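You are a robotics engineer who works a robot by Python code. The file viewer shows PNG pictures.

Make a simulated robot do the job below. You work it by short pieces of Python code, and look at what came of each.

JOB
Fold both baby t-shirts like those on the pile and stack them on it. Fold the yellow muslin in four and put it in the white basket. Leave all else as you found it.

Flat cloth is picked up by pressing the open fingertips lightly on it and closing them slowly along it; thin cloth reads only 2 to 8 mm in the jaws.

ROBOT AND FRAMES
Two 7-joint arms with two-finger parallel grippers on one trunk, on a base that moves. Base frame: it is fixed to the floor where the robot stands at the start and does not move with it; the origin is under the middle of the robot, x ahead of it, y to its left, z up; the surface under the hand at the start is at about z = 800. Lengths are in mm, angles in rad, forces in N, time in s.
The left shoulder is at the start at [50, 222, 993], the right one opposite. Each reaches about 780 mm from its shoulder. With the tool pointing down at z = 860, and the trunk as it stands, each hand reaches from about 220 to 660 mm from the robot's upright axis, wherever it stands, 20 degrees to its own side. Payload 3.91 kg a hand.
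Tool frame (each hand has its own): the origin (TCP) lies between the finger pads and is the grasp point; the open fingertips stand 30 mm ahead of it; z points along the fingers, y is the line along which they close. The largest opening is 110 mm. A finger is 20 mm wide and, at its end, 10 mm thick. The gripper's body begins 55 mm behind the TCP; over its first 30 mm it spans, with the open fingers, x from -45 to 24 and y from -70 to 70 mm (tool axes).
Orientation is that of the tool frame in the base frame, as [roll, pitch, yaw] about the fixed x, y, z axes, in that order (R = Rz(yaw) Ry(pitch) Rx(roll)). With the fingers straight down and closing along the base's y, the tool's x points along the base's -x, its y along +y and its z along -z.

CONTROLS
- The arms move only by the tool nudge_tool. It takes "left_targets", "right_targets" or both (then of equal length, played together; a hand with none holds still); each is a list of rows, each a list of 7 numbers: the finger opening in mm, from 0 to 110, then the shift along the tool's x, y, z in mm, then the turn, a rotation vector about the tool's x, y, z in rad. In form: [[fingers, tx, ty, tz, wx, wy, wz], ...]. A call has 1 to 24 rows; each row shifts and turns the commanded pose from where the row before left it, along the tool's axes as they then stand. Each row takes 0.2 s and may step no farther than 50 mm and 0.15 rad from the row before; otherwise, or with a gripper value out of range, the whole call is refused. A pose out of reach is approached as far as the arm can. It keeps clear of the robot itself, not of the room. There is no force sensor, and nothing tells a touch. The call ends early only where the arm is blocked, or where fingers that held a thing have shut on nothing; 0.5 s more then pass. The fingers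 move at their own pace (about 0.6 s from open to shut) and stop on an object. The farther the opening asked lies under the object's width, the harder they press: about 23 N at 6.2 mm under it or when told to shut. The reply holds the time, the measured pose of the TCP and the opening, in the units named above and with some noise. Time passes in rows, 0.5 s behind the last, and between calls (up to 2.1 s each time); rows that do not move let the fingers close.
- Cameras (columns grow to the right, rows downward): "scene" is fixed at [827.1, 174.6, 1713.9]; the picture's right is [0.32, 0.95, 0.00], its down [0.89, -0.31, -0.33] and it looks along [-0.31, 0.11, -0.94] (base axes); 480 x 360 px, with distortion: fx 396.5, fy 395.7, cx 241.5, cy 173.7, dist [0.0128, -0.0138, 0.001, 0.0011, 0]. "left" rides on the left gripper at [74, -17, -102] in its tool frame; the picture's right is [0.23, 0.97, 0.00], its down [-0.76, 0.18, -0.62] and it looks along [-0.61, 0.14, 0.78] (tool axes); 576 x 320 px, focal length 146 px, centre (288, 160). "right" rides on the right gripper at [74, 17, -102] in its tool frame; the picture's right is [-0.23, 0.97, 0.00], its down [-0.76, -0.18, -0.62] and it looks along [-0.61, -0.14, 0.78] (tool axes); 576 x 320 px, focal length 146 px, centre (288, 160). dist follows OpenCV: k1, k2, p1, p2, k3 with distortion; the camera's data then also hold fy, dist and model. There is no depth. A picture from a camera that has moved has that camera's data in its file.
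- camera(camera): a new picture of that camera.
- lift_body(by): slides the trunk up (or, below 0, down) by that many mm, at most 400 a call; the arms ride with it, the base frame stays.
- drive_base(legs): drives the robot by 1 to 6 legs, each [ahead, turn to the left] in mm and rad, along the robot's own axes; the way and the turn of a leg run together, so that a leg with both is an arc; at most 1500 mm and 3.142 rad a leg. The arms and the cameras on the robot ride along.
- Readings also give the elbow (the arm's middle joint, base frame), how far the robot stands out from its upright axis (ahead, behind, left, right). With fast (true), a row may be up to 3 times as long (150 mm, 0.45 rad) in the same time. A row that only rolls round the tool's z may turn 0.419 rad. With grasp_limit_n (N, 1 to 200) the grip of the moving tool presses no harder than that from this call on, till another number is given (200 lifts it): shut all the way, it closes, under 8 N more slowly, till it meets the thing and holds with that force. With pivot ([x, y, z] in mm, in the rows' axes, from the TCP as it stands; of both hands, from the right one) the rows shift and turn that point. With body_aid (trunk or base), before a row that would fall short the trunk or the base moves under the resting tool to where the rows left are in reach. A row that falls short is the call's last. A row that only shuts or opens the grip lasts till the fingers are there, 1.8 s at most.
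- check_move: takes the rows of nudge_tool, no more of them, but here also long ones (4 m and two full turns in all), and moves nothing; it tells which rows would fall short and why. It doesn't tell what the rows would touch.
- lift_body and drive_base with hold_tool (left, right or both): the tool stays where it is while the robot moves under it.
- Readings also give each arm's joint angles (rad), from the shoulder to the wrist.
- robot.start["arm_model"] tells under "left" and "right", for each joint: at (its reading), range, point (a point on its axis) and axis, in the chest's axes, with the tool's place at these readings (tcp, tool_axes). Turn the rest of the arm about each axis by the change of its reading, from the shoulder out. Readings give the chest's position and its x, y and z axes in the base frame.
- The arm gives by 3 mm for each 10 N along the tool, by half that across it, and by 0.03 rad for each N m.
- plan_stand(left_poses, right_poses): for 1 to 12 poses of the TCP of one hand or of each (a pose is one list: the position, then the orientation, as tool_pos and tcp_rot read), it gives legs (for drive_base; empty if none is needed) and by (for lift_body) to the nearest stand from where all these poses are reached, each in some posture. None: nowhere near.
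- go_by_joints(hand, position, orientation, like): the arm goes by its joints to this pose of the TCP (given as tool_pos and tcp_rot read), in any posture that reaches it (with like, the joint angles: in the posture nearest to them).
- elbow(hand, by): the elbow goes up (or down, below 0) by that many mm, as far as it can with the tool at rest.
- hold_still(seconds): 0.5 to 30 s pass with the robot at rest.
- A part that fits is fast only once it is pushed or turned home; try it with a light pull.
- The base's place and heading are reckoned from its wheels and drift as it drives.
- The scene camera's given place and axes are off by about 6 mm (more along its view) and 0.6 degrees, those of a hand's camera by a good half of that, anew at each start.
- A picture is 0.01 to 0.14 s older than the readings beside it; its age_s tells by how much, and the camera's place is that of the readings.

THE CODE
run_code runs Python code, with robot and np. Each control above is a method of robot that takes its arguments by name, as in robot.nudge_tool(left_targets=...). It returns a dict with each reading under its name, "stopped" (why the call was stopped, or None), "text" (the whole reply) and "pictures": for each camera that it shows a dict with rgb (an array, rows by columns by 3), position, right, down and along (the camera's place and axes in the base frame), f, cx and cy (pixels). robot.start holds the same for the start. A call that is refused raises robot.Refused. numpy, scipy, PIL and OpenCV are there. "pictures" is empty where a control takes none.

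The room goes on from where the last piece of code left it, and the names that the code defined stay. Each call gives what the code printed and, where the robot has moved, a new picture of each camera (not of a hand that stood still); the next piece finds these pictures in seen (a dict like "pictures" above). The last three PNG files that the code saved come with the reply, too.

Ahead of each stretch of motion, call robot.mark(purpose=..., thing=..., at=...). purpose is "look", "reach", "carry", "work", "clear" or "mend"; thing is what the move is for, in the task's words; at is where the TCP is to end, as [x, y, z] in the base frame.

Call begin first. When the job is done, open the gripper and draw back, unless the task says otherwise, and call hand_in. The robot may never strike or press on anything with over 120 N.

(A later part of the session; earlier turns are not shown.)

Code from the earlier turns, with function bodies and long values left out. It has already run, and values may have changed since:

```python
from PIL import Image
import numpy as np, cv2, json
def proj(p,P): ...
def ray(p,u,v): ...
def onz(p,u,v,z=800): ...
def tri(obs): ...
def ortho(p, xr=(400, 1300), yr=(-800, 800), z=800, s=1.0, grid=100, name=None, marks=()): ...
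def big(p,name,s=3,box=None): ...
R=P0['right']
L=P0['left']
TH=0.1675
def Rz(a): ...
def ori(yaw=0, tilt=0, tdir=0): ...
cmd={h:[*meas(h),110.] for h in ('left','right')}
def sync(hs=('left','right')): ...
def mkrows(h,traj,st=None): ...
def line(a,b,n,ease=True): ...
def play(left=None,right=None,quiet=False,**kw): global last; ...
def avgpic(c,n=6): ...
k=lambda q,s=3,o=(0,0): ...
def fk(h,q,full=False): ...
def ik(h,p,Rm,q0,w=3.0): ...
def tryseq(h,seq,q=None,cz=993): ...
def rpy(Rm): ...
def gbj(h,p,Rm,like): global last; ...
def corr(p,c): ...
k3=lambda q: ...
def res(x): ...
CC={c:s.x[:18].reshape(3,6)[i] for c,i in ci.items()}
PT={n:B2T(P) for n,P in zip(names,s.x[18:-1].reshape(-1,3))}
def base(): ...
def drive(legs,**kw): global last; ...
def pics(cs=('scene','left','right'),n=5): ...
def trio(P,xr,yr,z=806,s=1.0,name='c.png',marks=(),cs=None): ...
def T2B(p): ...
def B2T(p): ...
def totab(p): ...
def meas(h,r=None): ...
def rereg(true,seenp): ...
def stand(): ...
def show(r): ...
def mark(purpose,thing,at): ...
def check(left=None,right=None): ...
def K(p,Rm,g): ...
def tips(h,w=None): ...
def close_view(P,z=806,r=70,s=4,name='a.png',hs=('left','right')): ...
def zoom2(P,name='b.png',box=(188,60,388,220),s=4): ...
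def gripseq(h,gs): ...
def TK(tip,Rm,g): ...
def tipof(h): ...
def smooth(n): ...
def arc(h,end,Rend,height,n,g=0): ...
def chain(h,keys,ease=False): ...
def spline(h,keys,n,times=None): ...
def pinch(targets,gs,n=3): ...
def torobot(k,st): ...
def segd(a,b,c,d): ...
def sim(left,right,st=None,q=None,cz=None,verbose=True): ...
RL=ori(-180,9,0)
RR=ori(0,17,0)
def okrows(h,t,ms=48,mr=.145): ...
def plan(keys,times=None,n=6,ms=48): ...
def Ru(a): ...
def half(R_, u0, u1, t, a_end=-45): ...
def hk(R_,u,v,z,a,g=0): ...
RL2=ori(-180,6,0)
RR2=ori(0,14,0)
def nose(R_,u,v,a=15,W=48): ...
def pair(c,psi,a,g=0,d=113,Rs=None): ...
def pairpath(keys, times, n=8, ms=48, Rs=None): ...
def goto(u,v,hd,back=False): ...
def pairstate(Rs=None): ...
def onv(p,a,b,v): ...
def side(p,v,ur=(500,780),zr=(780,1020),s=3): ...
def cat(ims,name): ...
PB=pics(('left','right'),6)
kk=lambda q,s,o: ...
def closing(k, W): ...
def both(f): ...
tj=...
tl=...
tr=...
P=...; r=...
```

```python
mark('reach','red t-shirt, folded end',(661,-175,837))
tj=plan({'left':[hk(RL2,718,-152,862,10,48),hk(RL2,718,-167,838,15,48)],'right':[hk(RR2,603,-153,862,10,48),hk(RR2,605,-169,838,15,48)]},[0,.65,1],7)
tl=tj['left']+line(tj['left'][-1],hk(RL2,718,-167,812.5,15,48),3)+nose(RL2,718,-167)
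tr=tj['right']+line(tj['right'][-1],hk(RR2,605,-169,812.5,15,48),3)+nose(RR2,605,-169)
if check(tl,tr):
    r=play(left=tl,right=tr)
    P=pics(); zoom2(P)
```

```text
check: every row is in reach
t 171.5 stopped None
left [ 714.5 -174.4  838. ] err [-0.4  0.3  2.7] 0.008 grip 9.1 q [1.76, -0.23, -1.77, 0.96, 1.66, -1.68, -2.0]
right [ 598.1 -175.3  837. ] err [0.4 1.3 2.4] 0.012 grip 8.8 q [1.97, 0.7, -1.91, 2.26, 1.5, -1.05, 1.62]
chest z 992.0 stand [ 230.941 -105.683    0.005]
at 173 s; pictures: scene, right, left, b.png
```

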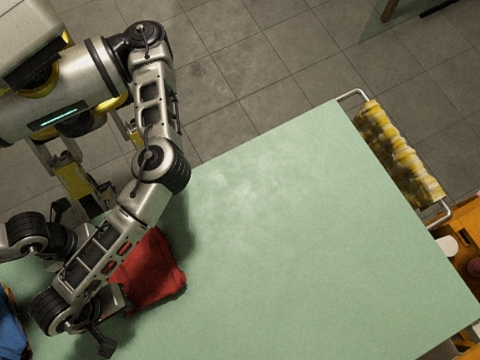

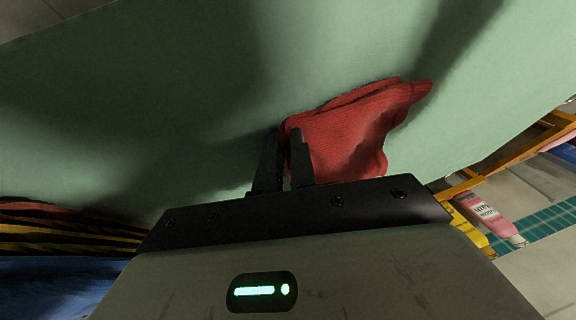

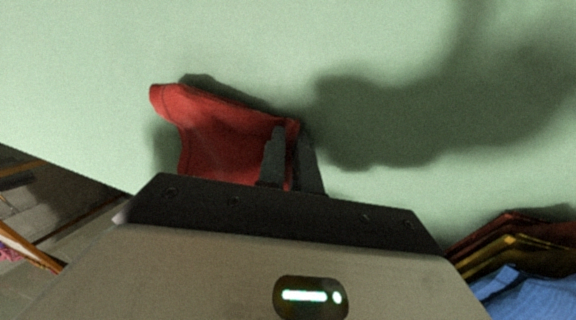

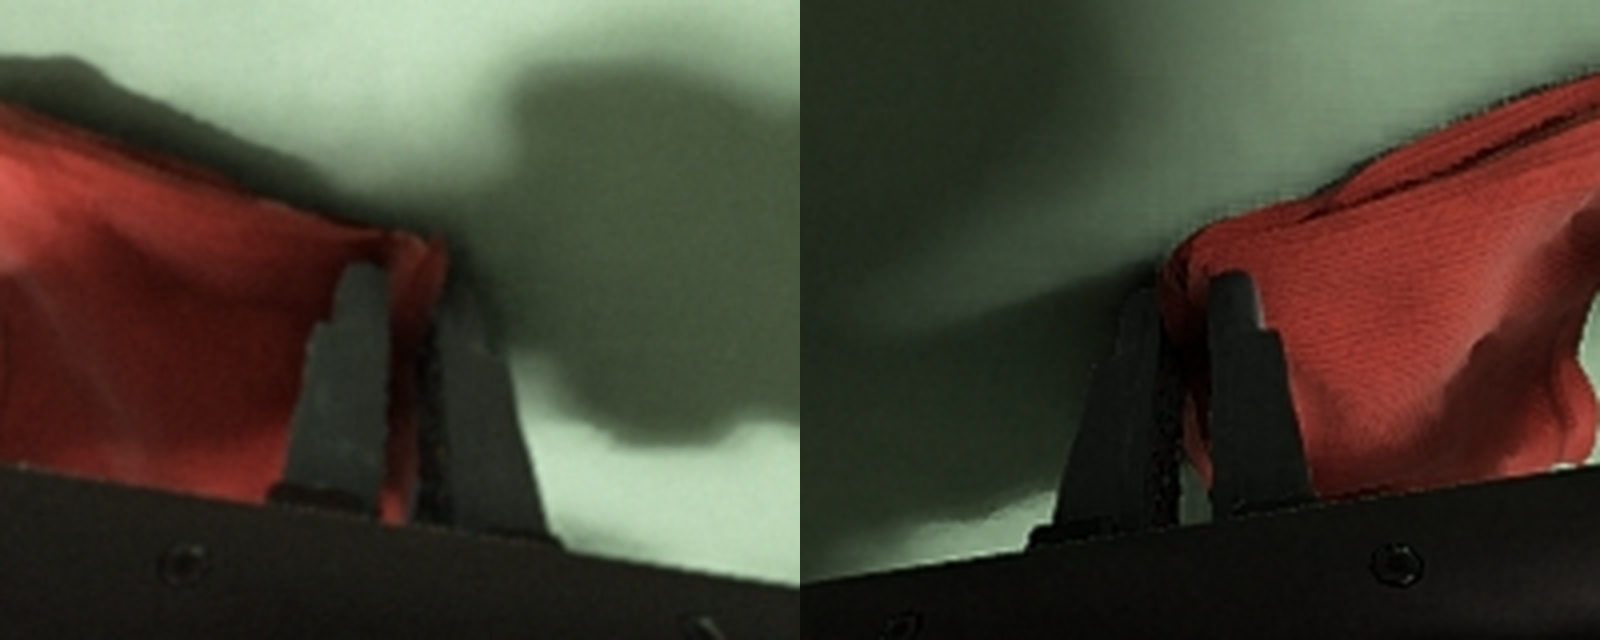

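```python
s0=pairstate(); print(np.round(s0,1))
keys=[s0,(661,-150,880,0,14,113,0),(659,-112,970,0,5,113,0),(660,-100,1022,28,-5,113,0),(680,-100,1038,90,-22,113,0),(715,-106,1040,128,-42,113,0)]
tj=pairpath(keys,[0,.16,.34,.5,.8,1],24)
print(len(tj['left'])); sim(tj['left'][3::5],tj['right'][3::5])
if check(**tj):
    mark('carry','red t-shirt, to the pile',(545,-444,910))
    r=play(**tj)
    if min(r['left_grip_width'],r['right_grip_width'])>5 and not r['stopped']:
        r=drive([[0,-0.755]])
    raw={c:corr(avgpic(c,5),CC[c]) for c in ('left','right')}
    P={c:totab(raw[c]) for c in raw}
    zoom2(P,box=(88,0,488,240),s=2)
    trio(P,(450,950),(-650,-150),z=801,s=1.6,marks=[PT['tcr']],cs=('left','right'))
```

```text
[ 661.5 -168.   806.5    1.    15.   113.     0. ]
39
0  l e0.0/0.000 q[1.79, -0.21, -1.73, 0.97, 1.66, -1.72, -2.0] r e0.0/0.000 q[2.01, 0.68, -1.86, 2.23, 1.6, -1.09, 1.58] d 122
1  l e0.0/0.000 q[1.9, -0.16, -1.71, 1.0, 1.75, -1.76, -2.04] r e0.0/0.000 q[2.1, 0.62, -1.76, 2.15, 1.77, -1.19, 1.56] d 119
2  l e0.0/0.000 q[2.05, 0.02, -1.66, 1.1, 1.88, -1.77, -2.08] r e0.0/0.000 q[2.24, 0.4, -1.65, 1.9, 1.97, -1.42, 1.51] d 115
3  l e0.0/0.000 q[2.16, 0.19, -1.64, 1.18, 2.0, -1.74, -1.7] r e0.0/0.000 q[2.28, 0.35, -1.55, 1.72, 2.03, -1.64, 0.97] d 126
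4  l e0.0/0.000 q[2.28, 0.33, -1.7, 1.42, 2.0, -1.63, -1.02] r e0.0/0.000 q[2.22, 0.45, -1.49, 1.72, 1.92, -1.65, 0.28] d 126
5  l e0.0/0.000 q[2.41, 0.32, -1.8, 1.57, 1.96, -1.6, -0.37] r e0.0/0.000 q[2.11, 0.54, -1.43, 1.69, 1.83, -1.54, -0.4] d 126
6  l e0.0/0.000 q[2.5, 0.15, -1.89, 1.56, 1.91, -1.65, 0.09] r e0.0/0.000 q[1.98, 0.62, -1.36, 1.65, 1.79, -1.37, -0.93] d 126
7  l e0.0/0.000 q[2.52, -0.03, -1.98, 1.45, 1.91, -1.73, 0.3] r e0.0/0.000 q[1.86, 0.65, -1.29, 1.57, 1.83, -1.25, -1.3] d 126
check: every row is in reach
t 184.0 stopped None
left [ 666.3  -75.5 1062.2] err [-0.1  0.7  0. ] 0.005 grip 7.3 q [2.47, 0.0, -1.9, 1.46, 1.85, -1.79, 0.33]
right [ 739.3 -168.1 1060.5] err [ 0.4  0.1 -1.1] 0.005 grip 7.7 q [1.85, 0.65, -1.27, 1.58, 1.81, -1.26, -1.29]
chest z 991.7 stand [ 230.941 -105.683    0.005]
t 186.7 stopped None
left [ 571.1 -378.4 1062.4] err [0. 0. 0.] 0.0 grip 7.3 q [2.47, -0.0, -1.9, 1.45, 1.85, -1.8, 0.33]
right [ 562.3 -494.8 1060.3] err [0. 0. 0.] 0.0 grip 7.7 q [1.85, 0.65, -1.27, 1.59, 1.81, -1.26, -1.29]
chest z 991.7 stand [ 230.586 -106.034   -0.737]
at 188 s; pictures: scene, right, left, b.png, c.png
```

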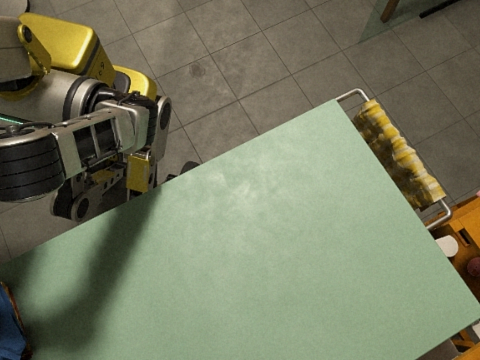

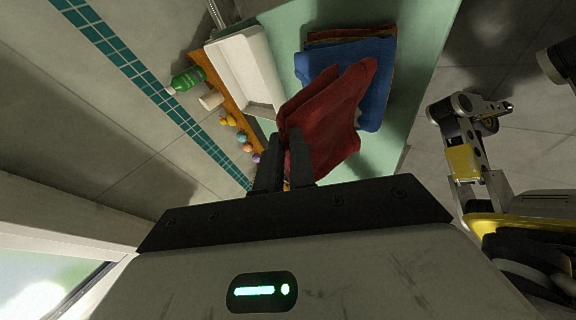

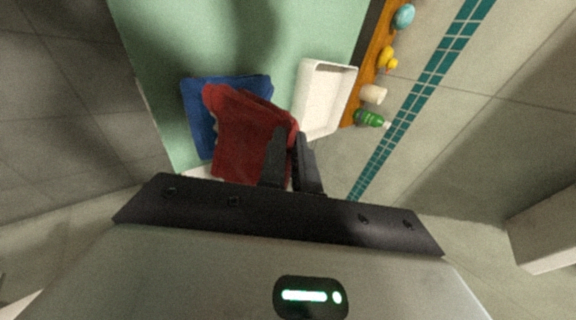

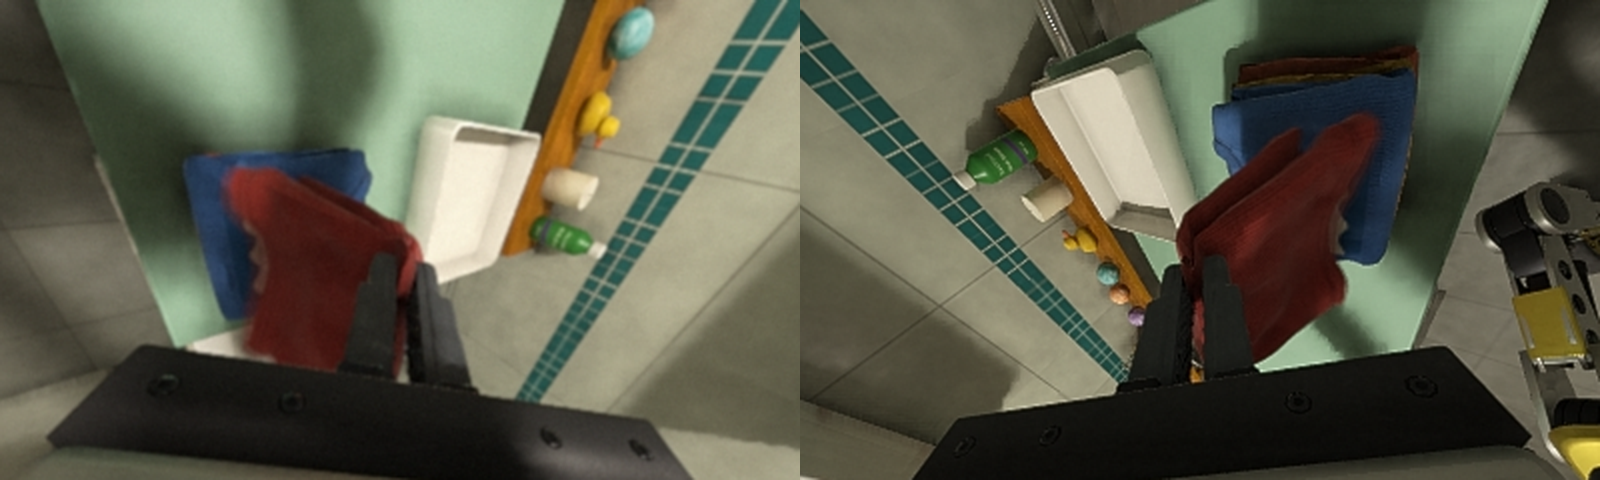

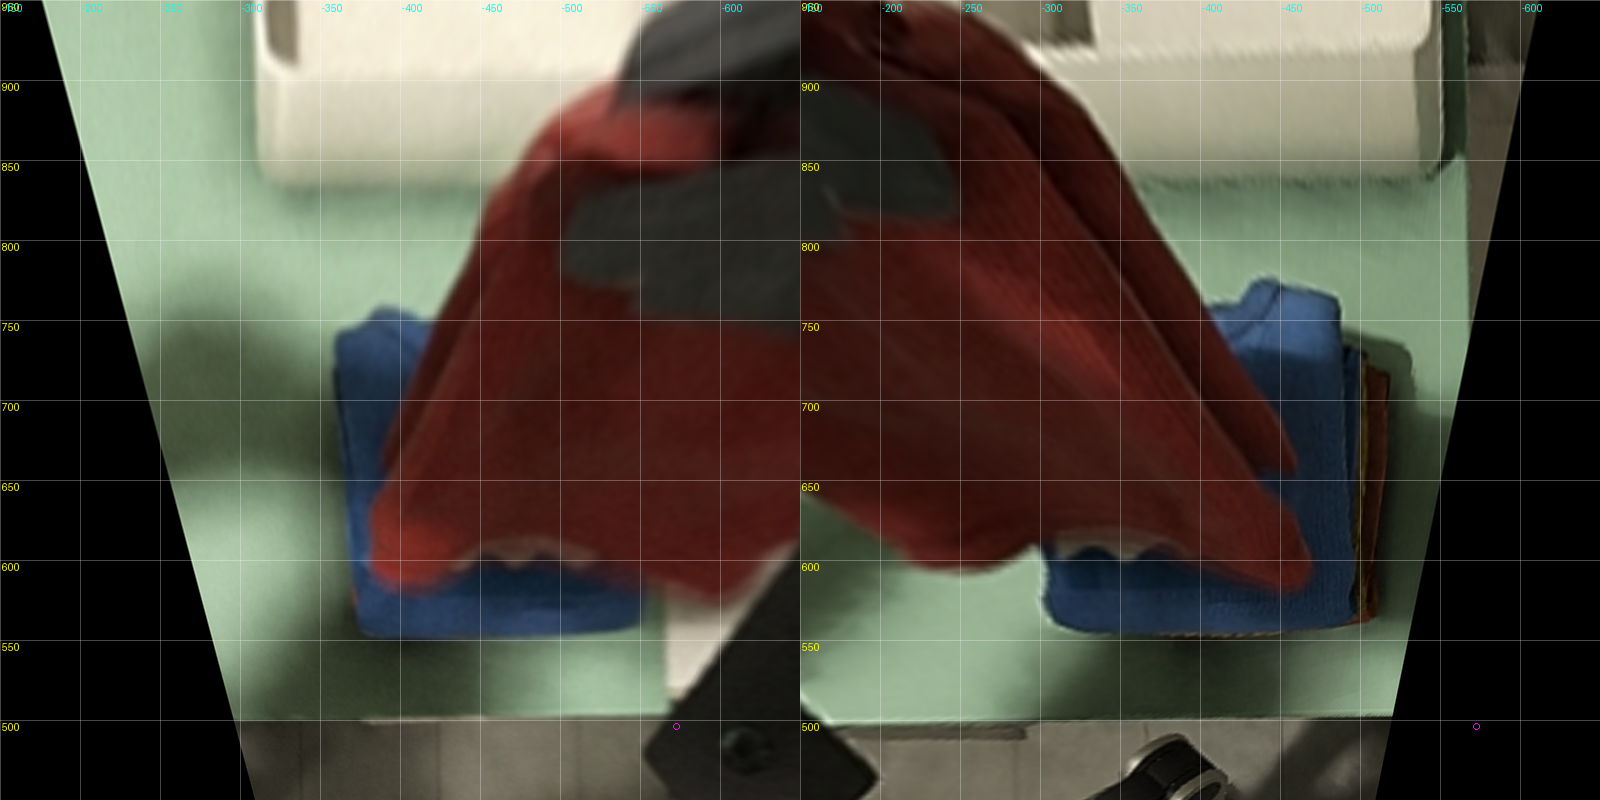

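```python
rereg([(496,-572.5),(496,-305.5)],[(504,-567),(499.7,-300)])
P=pics(('left','right'),1)
print(stand(),np.round(pairstate(),1))
big(P['left'],'a.png',7,(160,55,320,195)); big(P['right'],'b.png',7,(260,10,420,190))
trio(P,(480,800),(-600,-300),z=862,s=2.5,cs=('left','right'))
```

```text
TO [np.float64(0.16405685377928098), array([20.43529301, -0.40233422,  0.        ])] res [[-0.0, 0.0], [0.0, -0.0]]
[ 230.04406414 -107.20840981   -0.75305685] [ 580.9 -440.  1039.4   84.6  -41.8  112.6    0. ]
at 188 s; pictures: a.png, b.png, c.png
```

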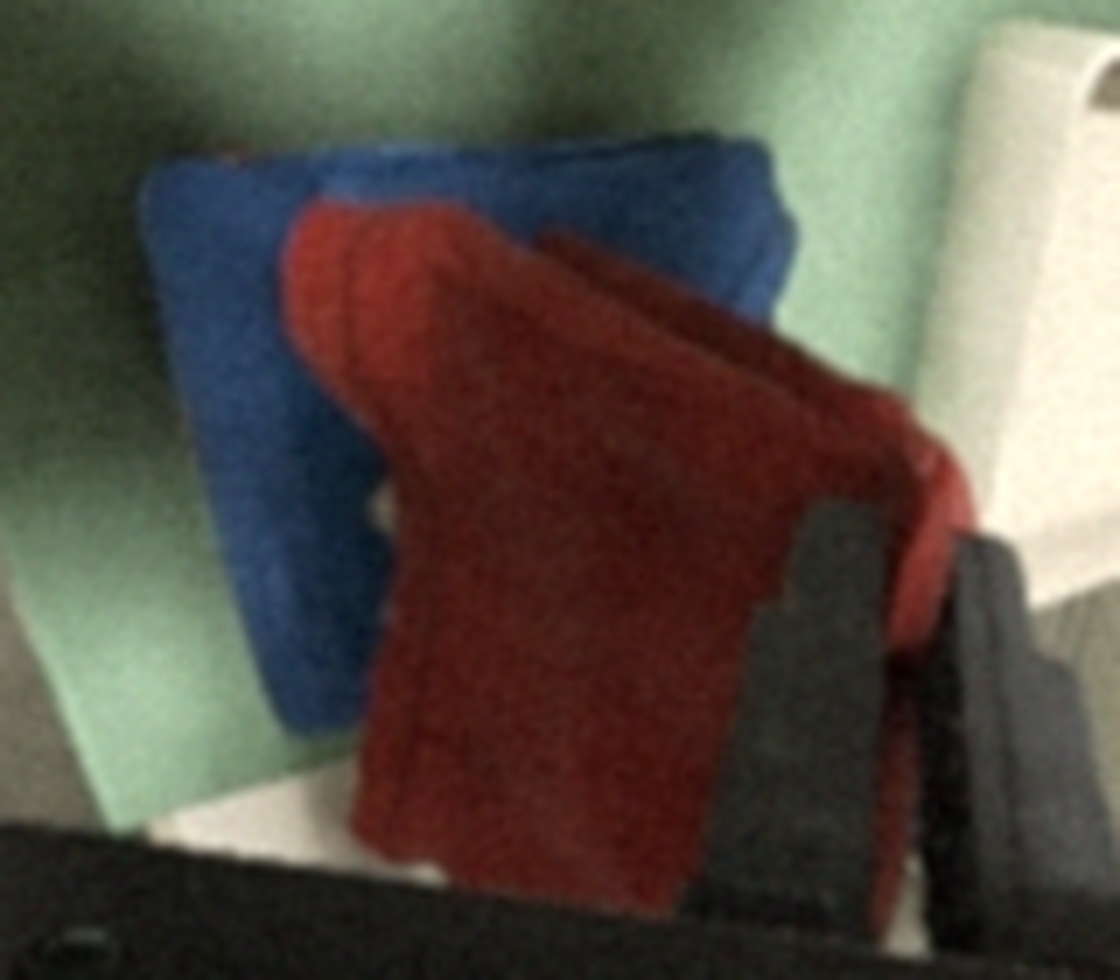

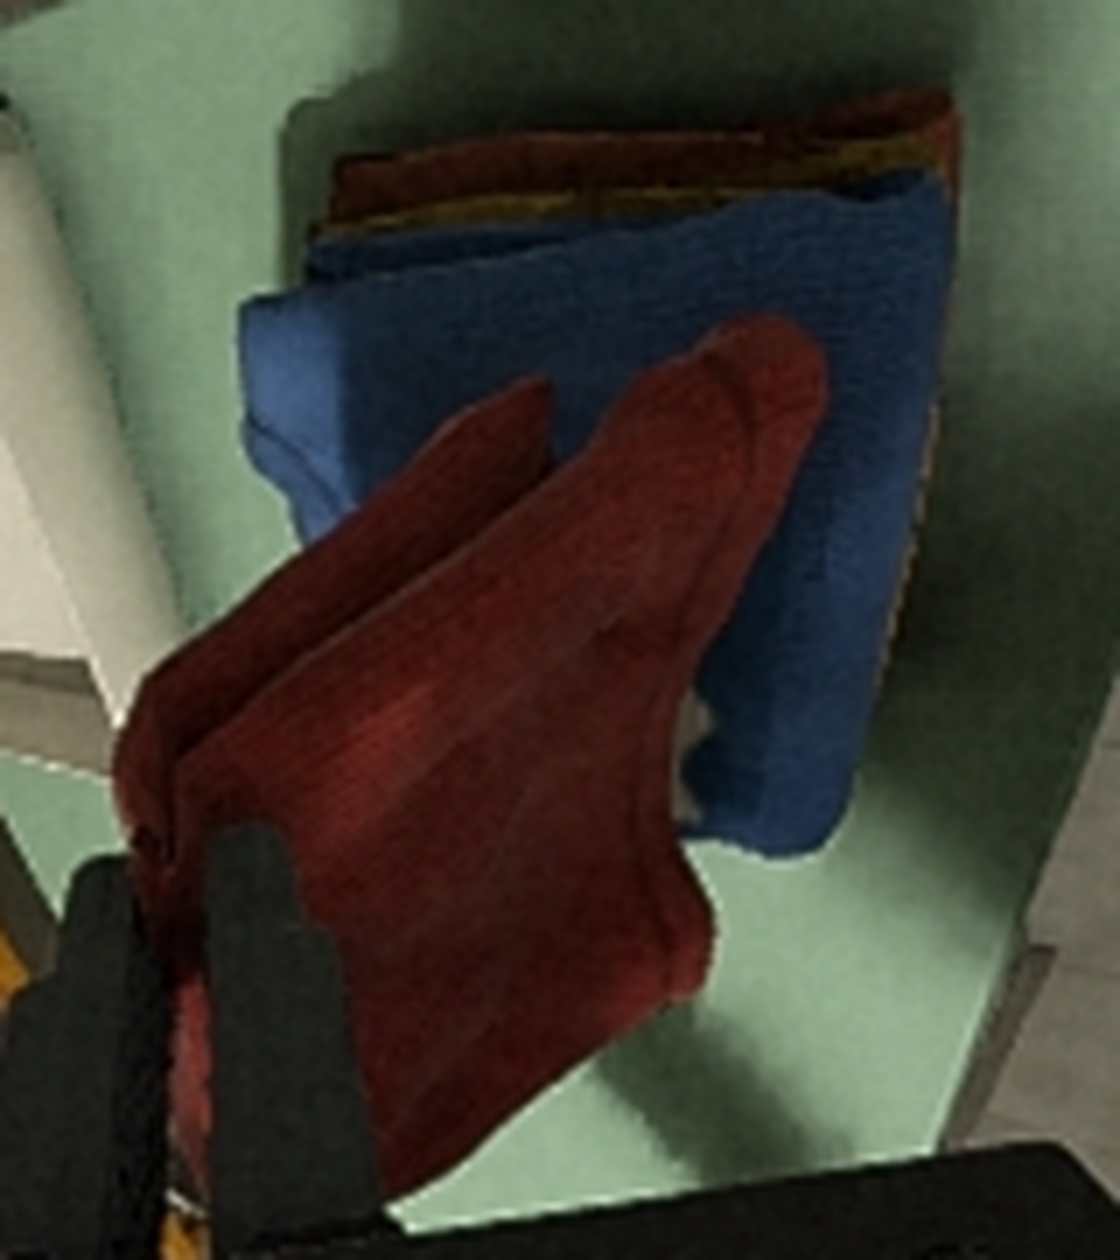

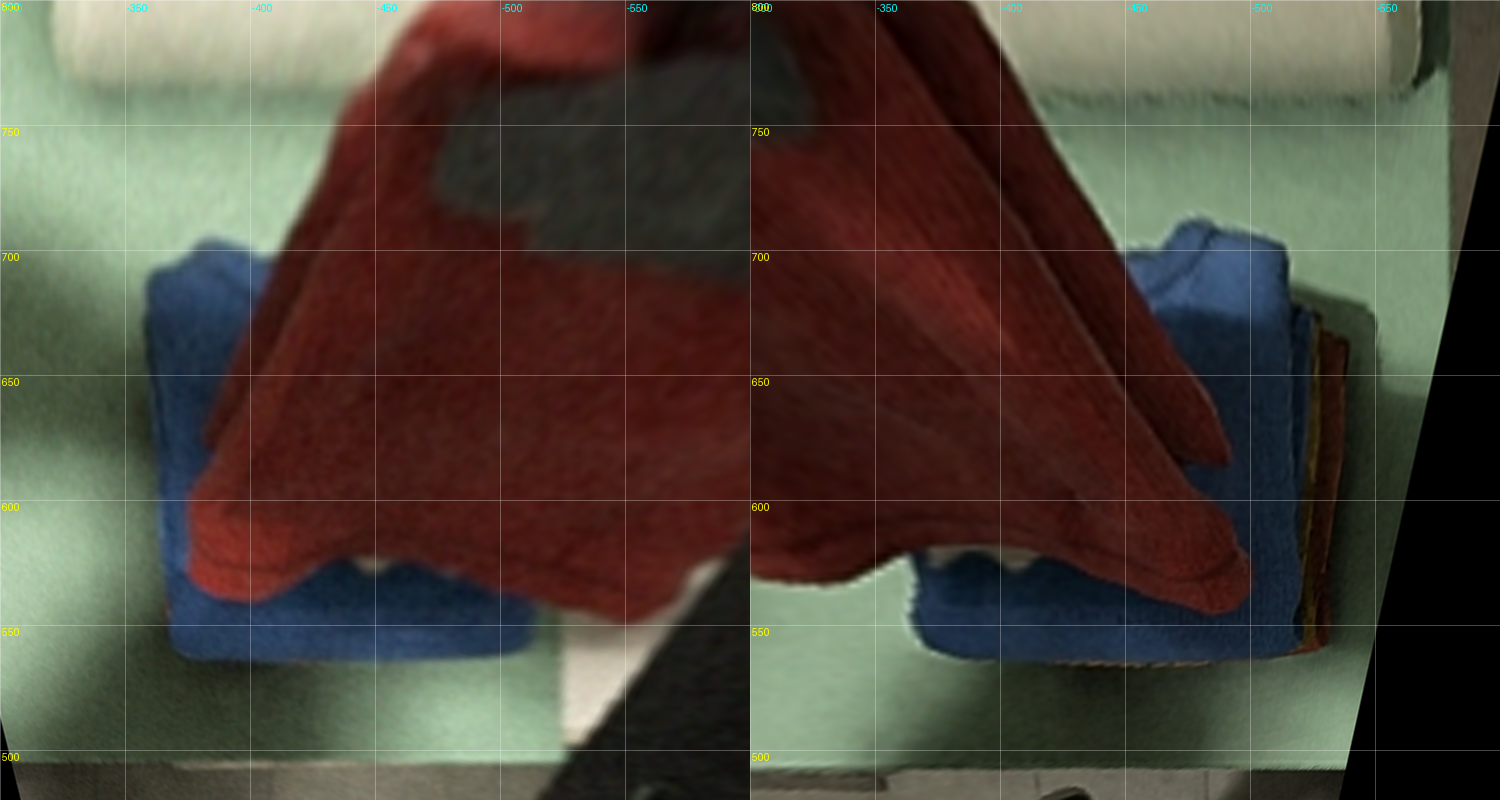

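```python
print(tri([(P['left'],202,91),(P['right'],361.4,144)]),tri([(P['left'],210.7,173.6),(P['right'],376.4,60)]))
print('blue neck/shoulder R',tri([(PB['left'],*kk((575,505),3,(138,0))),(PB['right'],*kk((255,300),3,(138,0)))]))
s0=pairstate()
keys=[s0,(670,-442,1028,90,-60,113,0),(730,-442,1008,90,-65,113,0),(728,-442,985,90,-65,113,0),(688,-442,976,90,-64,113,0),(640,-442,952,90,-63,113,0),(600,-442,920,90,-61,113,0),(566,-442,889,90,-59,113,0)]
tj=pairpath(keys,[0,.17,.32,.43,.56,.7,.85,1],24)
sim(tj['left'][3::4],tj['right'][3::4]); check(**tj)
```

```text
(array([ 551.1, -374.2,  907.8]), array([0.7, 0.7])) (array([ 541.8, -511.8,  909.4]), array([0.4, 0.4]))
blue neck/shoulder R (array([ 717.8, -511.4,  851.8]), array([6.8, 6.8]))
0  l e0.0/0.000 q[2.48, -0.05, -2.09, 1.48, 1.7, -1.74, 0.39] r e0.0/0.000 q[1.72, 0.57, -1.24, 1.5, 1.74, -1.0, -1.47] d 126
1  l e0.0/0.000 q[2.4, -0.01, -2.27, 1.49, 1.49, -1.64, 0.42] r e0.0/0.000 q[1.61, 0.37, -1.24, 1.25, 1.69, -0.79, -1.66] d 126
2  l e0.0/0.000 q[2.36, -0.04, -2.27, 1.55, 1.49, -1.64, 0.52] r e0.0/0.000 q[1.55, 0.44, -1.26, 1.36, 1.65, -0.73, -1.63] d 126
3  l e0.0/0.000 q[2.34, -0.15, -2.17, 1.62, 1.58, -1.73, 0.69] r e0.0/0.000 q[1.49, 0.7, -1.28, 1.7, 1.59, -0.7, -1.51] d 126
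4  l e0.0/0.000 q[2.27, -0.23, -2.11, 1.63, 1.62, -1.77, 0.81] r e0.0/0.000 q[1.42, 0.85, -1.3, 1.86, 1.57, -0.68, -1.49] d 126
5  l e0.0/0.000 q[2.22, -0.27, -2.08, 1.63, 1.64, -1.79, 0.88] r e0.0/0.000 q[1.39, 0.92, -1.32, 1.93, 1.57, -0.66, -1.5] d 126
check: every row is in reach
at 188 s; pictures: scene
```

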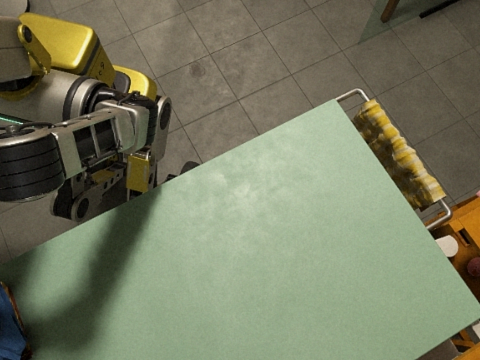

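```python
keys=[s0,(670,-442,1030,90,-60,113,0),(724,-442,1008,90,-65,113,0),(722,-442,984,90,-65,113,0),(685,-442,974,90,-64,113,0),(638,-442,951,90,-63,113,0),(599,-442,920,90,-61,113,0),(568,-442,890,90,-59,113,0)]
tj=pairpath(keys,[0,.17,.32,.43,.56,.7,.85,1],24)
r=play(**tj)
P=pics(); zoom2(P,box=(178,30,398,210),s=4); big(P['scene'],'a.png',10,(0,270,70,360))
```

```text
t 193.6 stopped None
left [ 541.8 -388.5  905. ] err [-0.6  0.1 -0.4] 0.005 grip 7.3 q [2.22, -0.28, -2.09, 1.63, 1.64, -1.79, 0.88]
right [ 543.1 -505.2  905. ] err [0.  0.6 0. ] 0.004 grip 7.7 q [1.38, 0.92, -1.31, 1.93, 1.56, -0.66, -1.5]
chest z 992.9 stand [ 230.044 -107.208   -0.753]
at 195 s; pictures: scene, right, left, b.png, a.png
```

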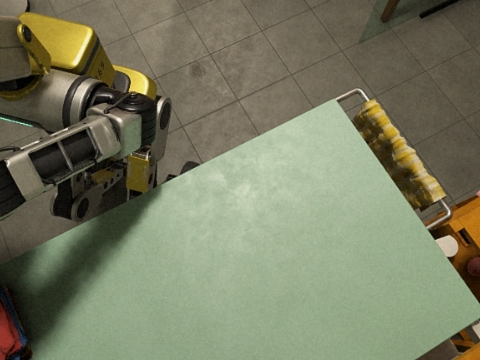

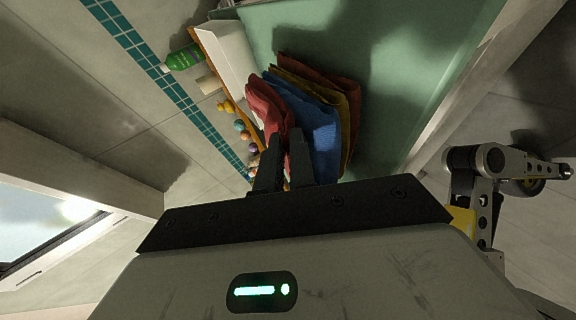

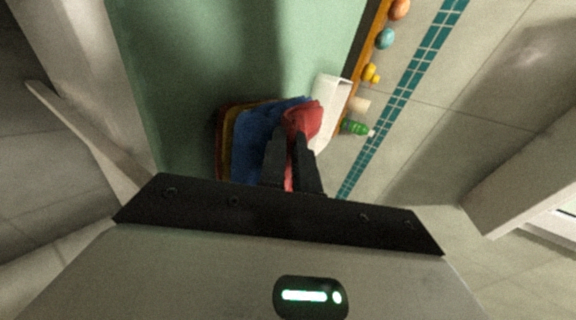

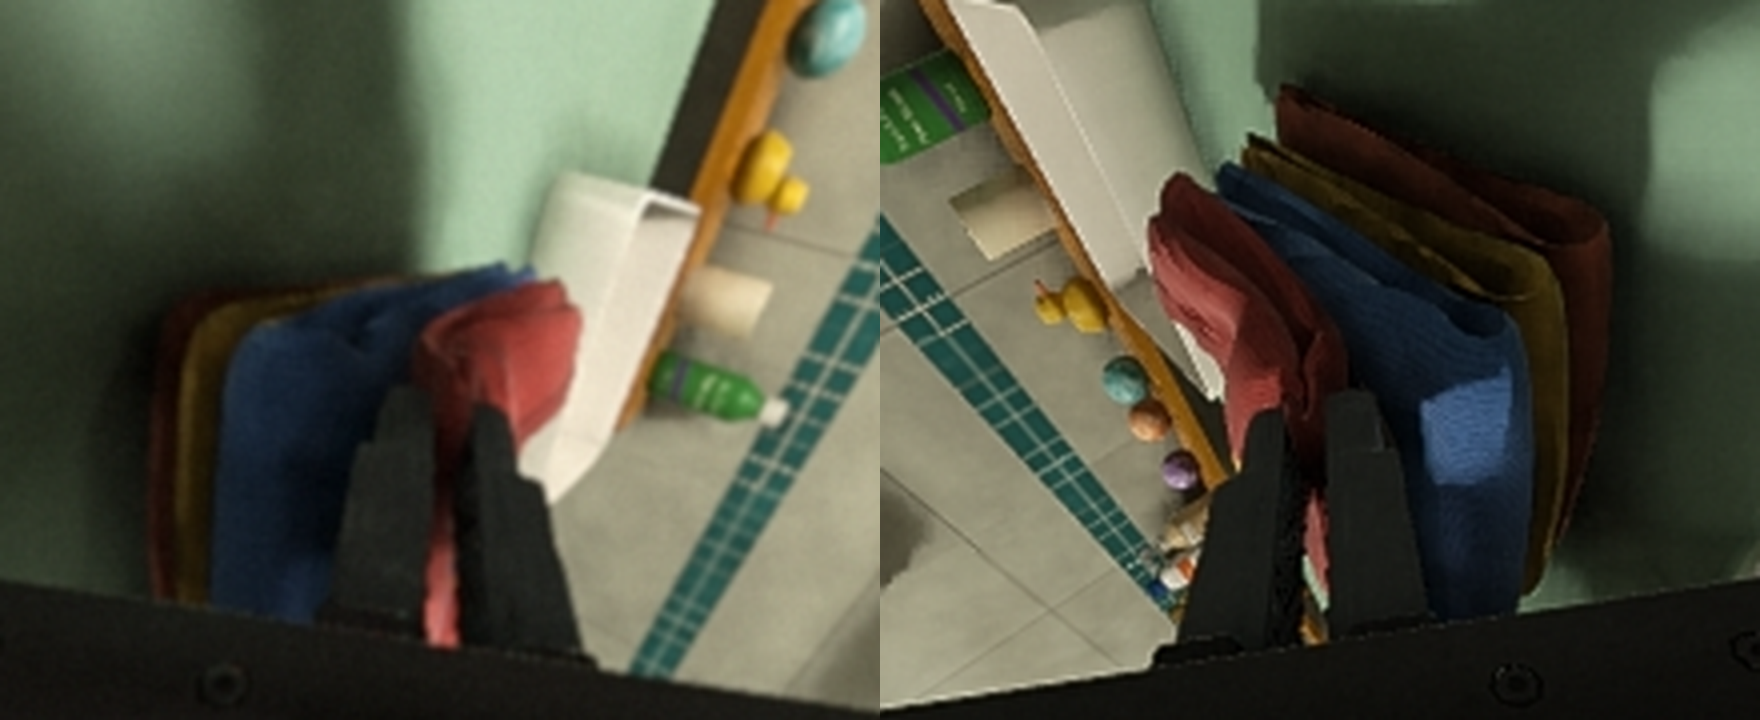

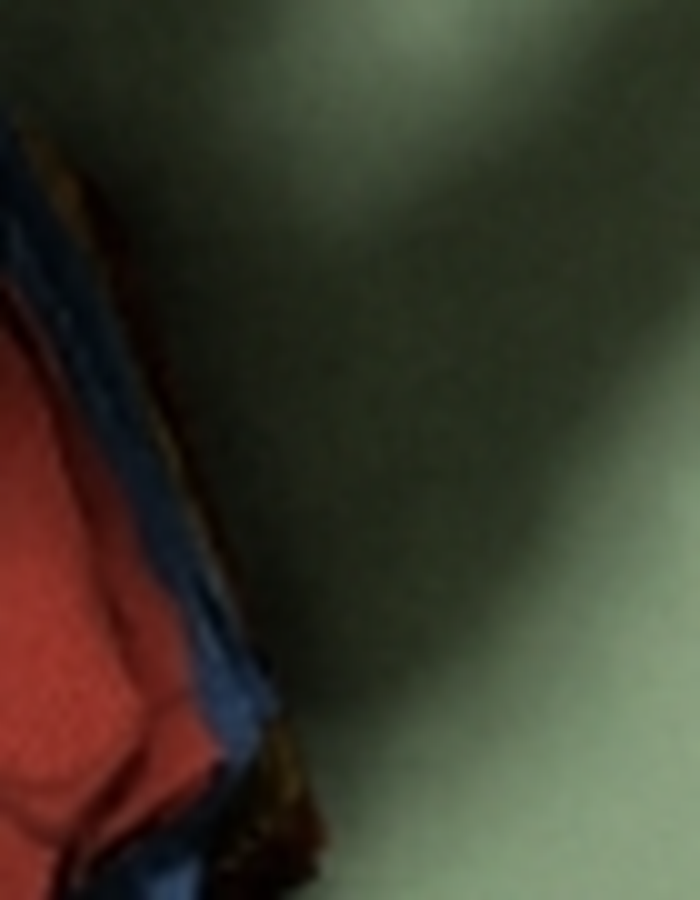

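```python
mark('clear','red t-shirt on the pile',(560,-430,1020))
s0=pairstate()
t0=pairpath([s0,(565,-442,886,90,-59,113,0)],[0,1],1)
sv={h:list(cmd[h]) for h in cmd}
for h in t0: cmd[h]=list(t0[h][-1])
t1=pairpath([pairstate(),(564,-442,891,90,-59,113,26)],[0,1],3)
for h in t1: t1[h]=[(p,Rm,26.) for p,Rm,g in t1[h]]; cmd[h]=list(t1[h][-1])
t2=pairpath([pairstate(),(527,-442,900,90,-53,113,28),(515,-440,935,88,-42,120,34),(560,-430,995,70,-12,160,44)],[0,.35,.58,1],14)
cmd.update(sv)
tj={h:t0[h]+t1[h]+t2[h] for h in t1}
if check(**tj):
    r=play(**tj)
    P=pics(); zoom2(P,box=(178,10,398,200),s=4); trio(P,(480,800),(-600,-300),z=884,s=2.5,cs=('left','right'))
```

```text
check: every row is in reach
t 199.1 stopped None
left [ 580.7 -355.4 1024.1] err [ 0.3  0.2 -0.1] 0.005 grip 42.3 q [2.24, 0.28, -1.72, 1.51, 2.0, -1.77, 0.03]
right [ 525.2 -509.8 1023.3] err [ 0.7  0.1 -0.2] 0.006 grip 44.8 q [1.91, 0.51, -1.37, 1.37, 1.91, -1.68, -1.03]
chest z 992.0 stand [ 230.044 -107.208   -0.753]
at 199 s; pictures: scene, right, left, b.png, c.png
```

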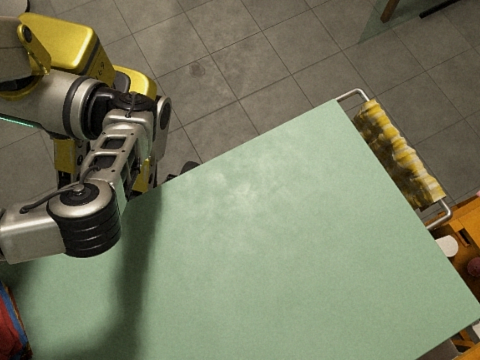

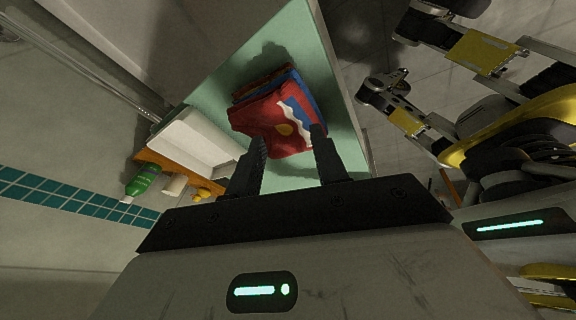

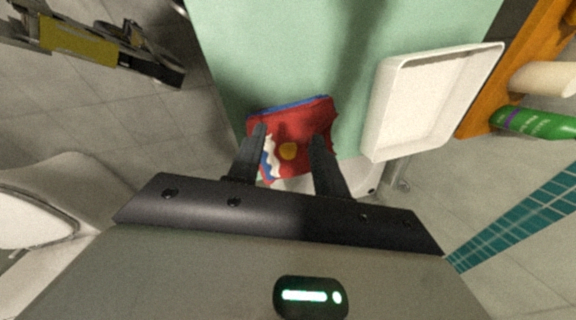

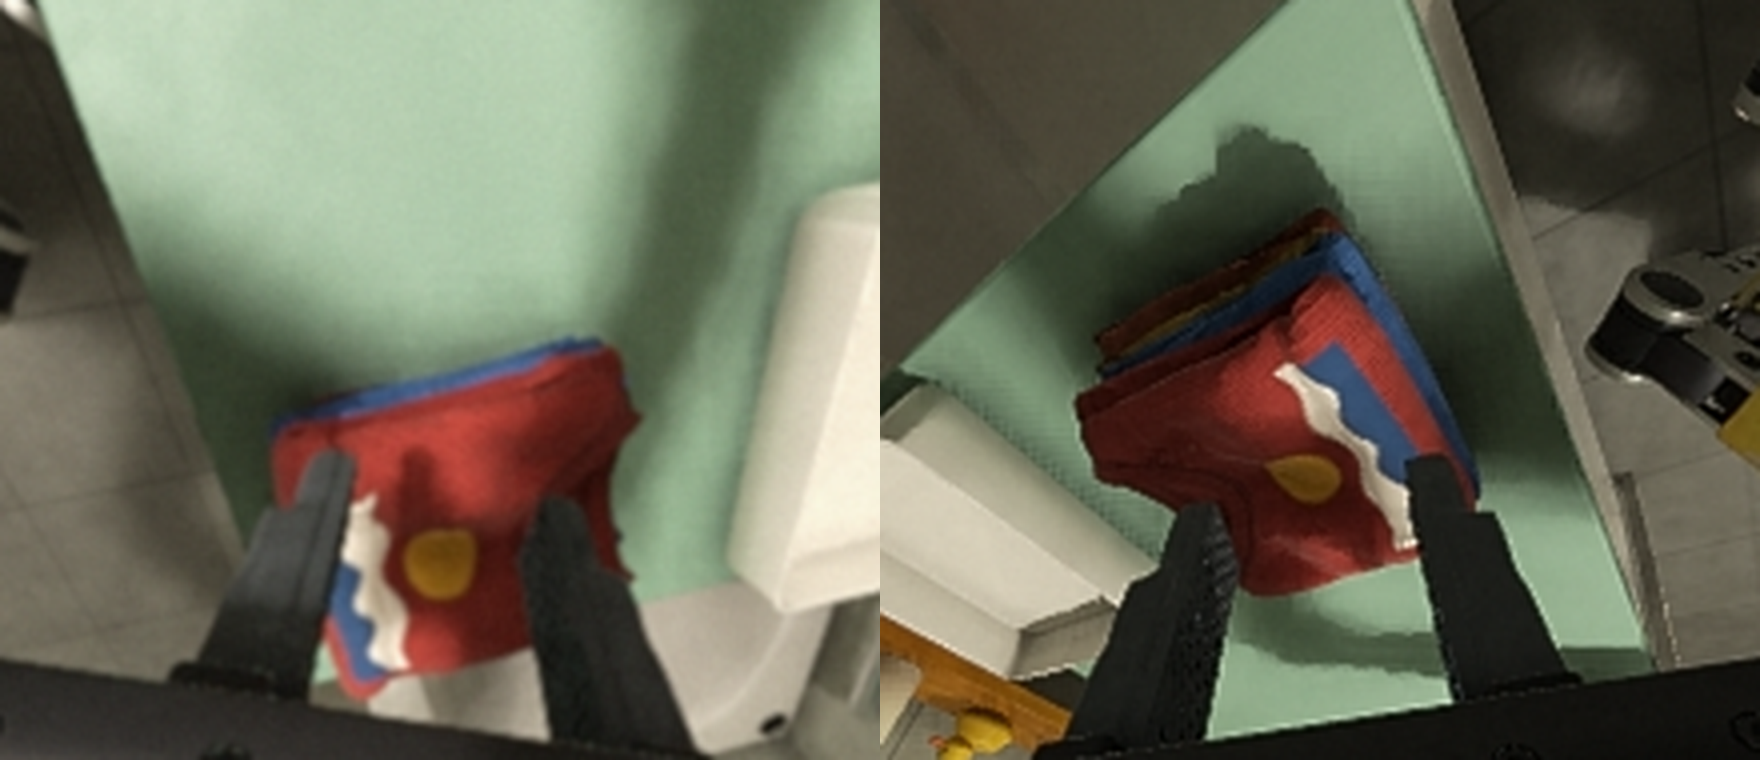

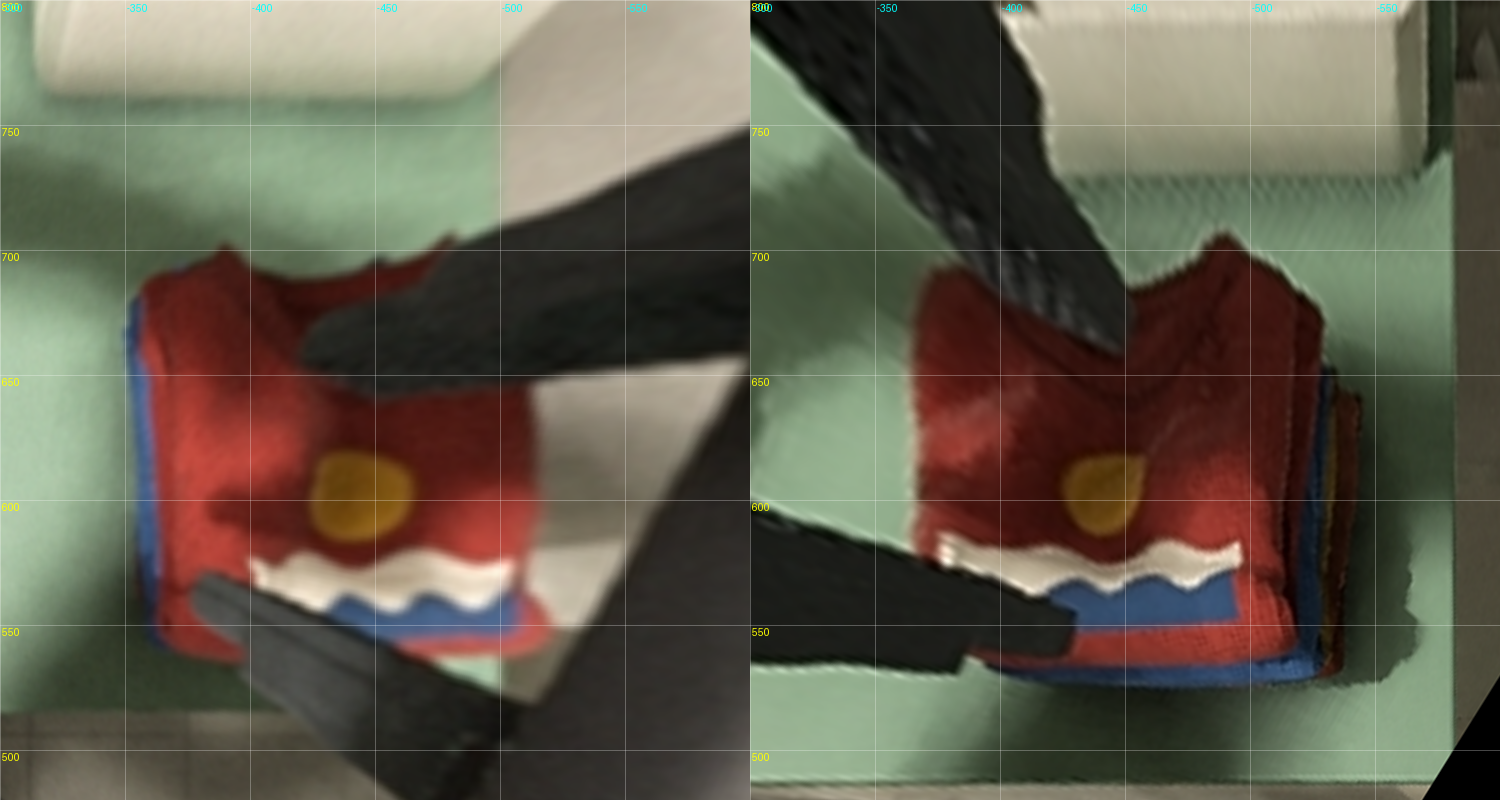

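```python
S3=pics(('scene',),12)['scene']
im=Image.fromarray((255*(S3['rgb']/255.)**0.7).astype(np.uint8)).crop((325,75,470,245)); im.resize((im.width*7,im.height*7),Image.LANCZOS).save('a.png')
Lc=corr(L,CC['left']); Lc={**Lc,**{k:Rz(-TH)@np.array(Lc[k]) for k in ('position','right','down','along')}}
Rc=corr(R,CC['right']); Rc={**Rc,**{k:Rz(-TH)@np.array(Rc[k]) for k in ('position','right','down','along')}}
im=Image.fromarray((255*(L['rgb']/255.)**0.7).astype(np.uint8)).crop((305,130,375,210)); im.resize((im.width*12,im.height*12),Image.LANCZOS).save('b.png')
im=Image.fromarray((255*(R['rgb']/255.)**0.7).astype(np.uint8)).crop((516,90,576,170)); im.resize((im.width*12,im.height*12),Image.LANCZOS).save('c.png')
print(S3['position'],Lc['position'],Rc['position'])
```

```text
[ 841.87149564   36.59894165 1702.45236932] [ 291.34211581  380.43083309 1086.25527347] [ 391.36748348  -40.11010975 1124.59868761]
at 199 s; pictures: a.png, b.png, c.png
```

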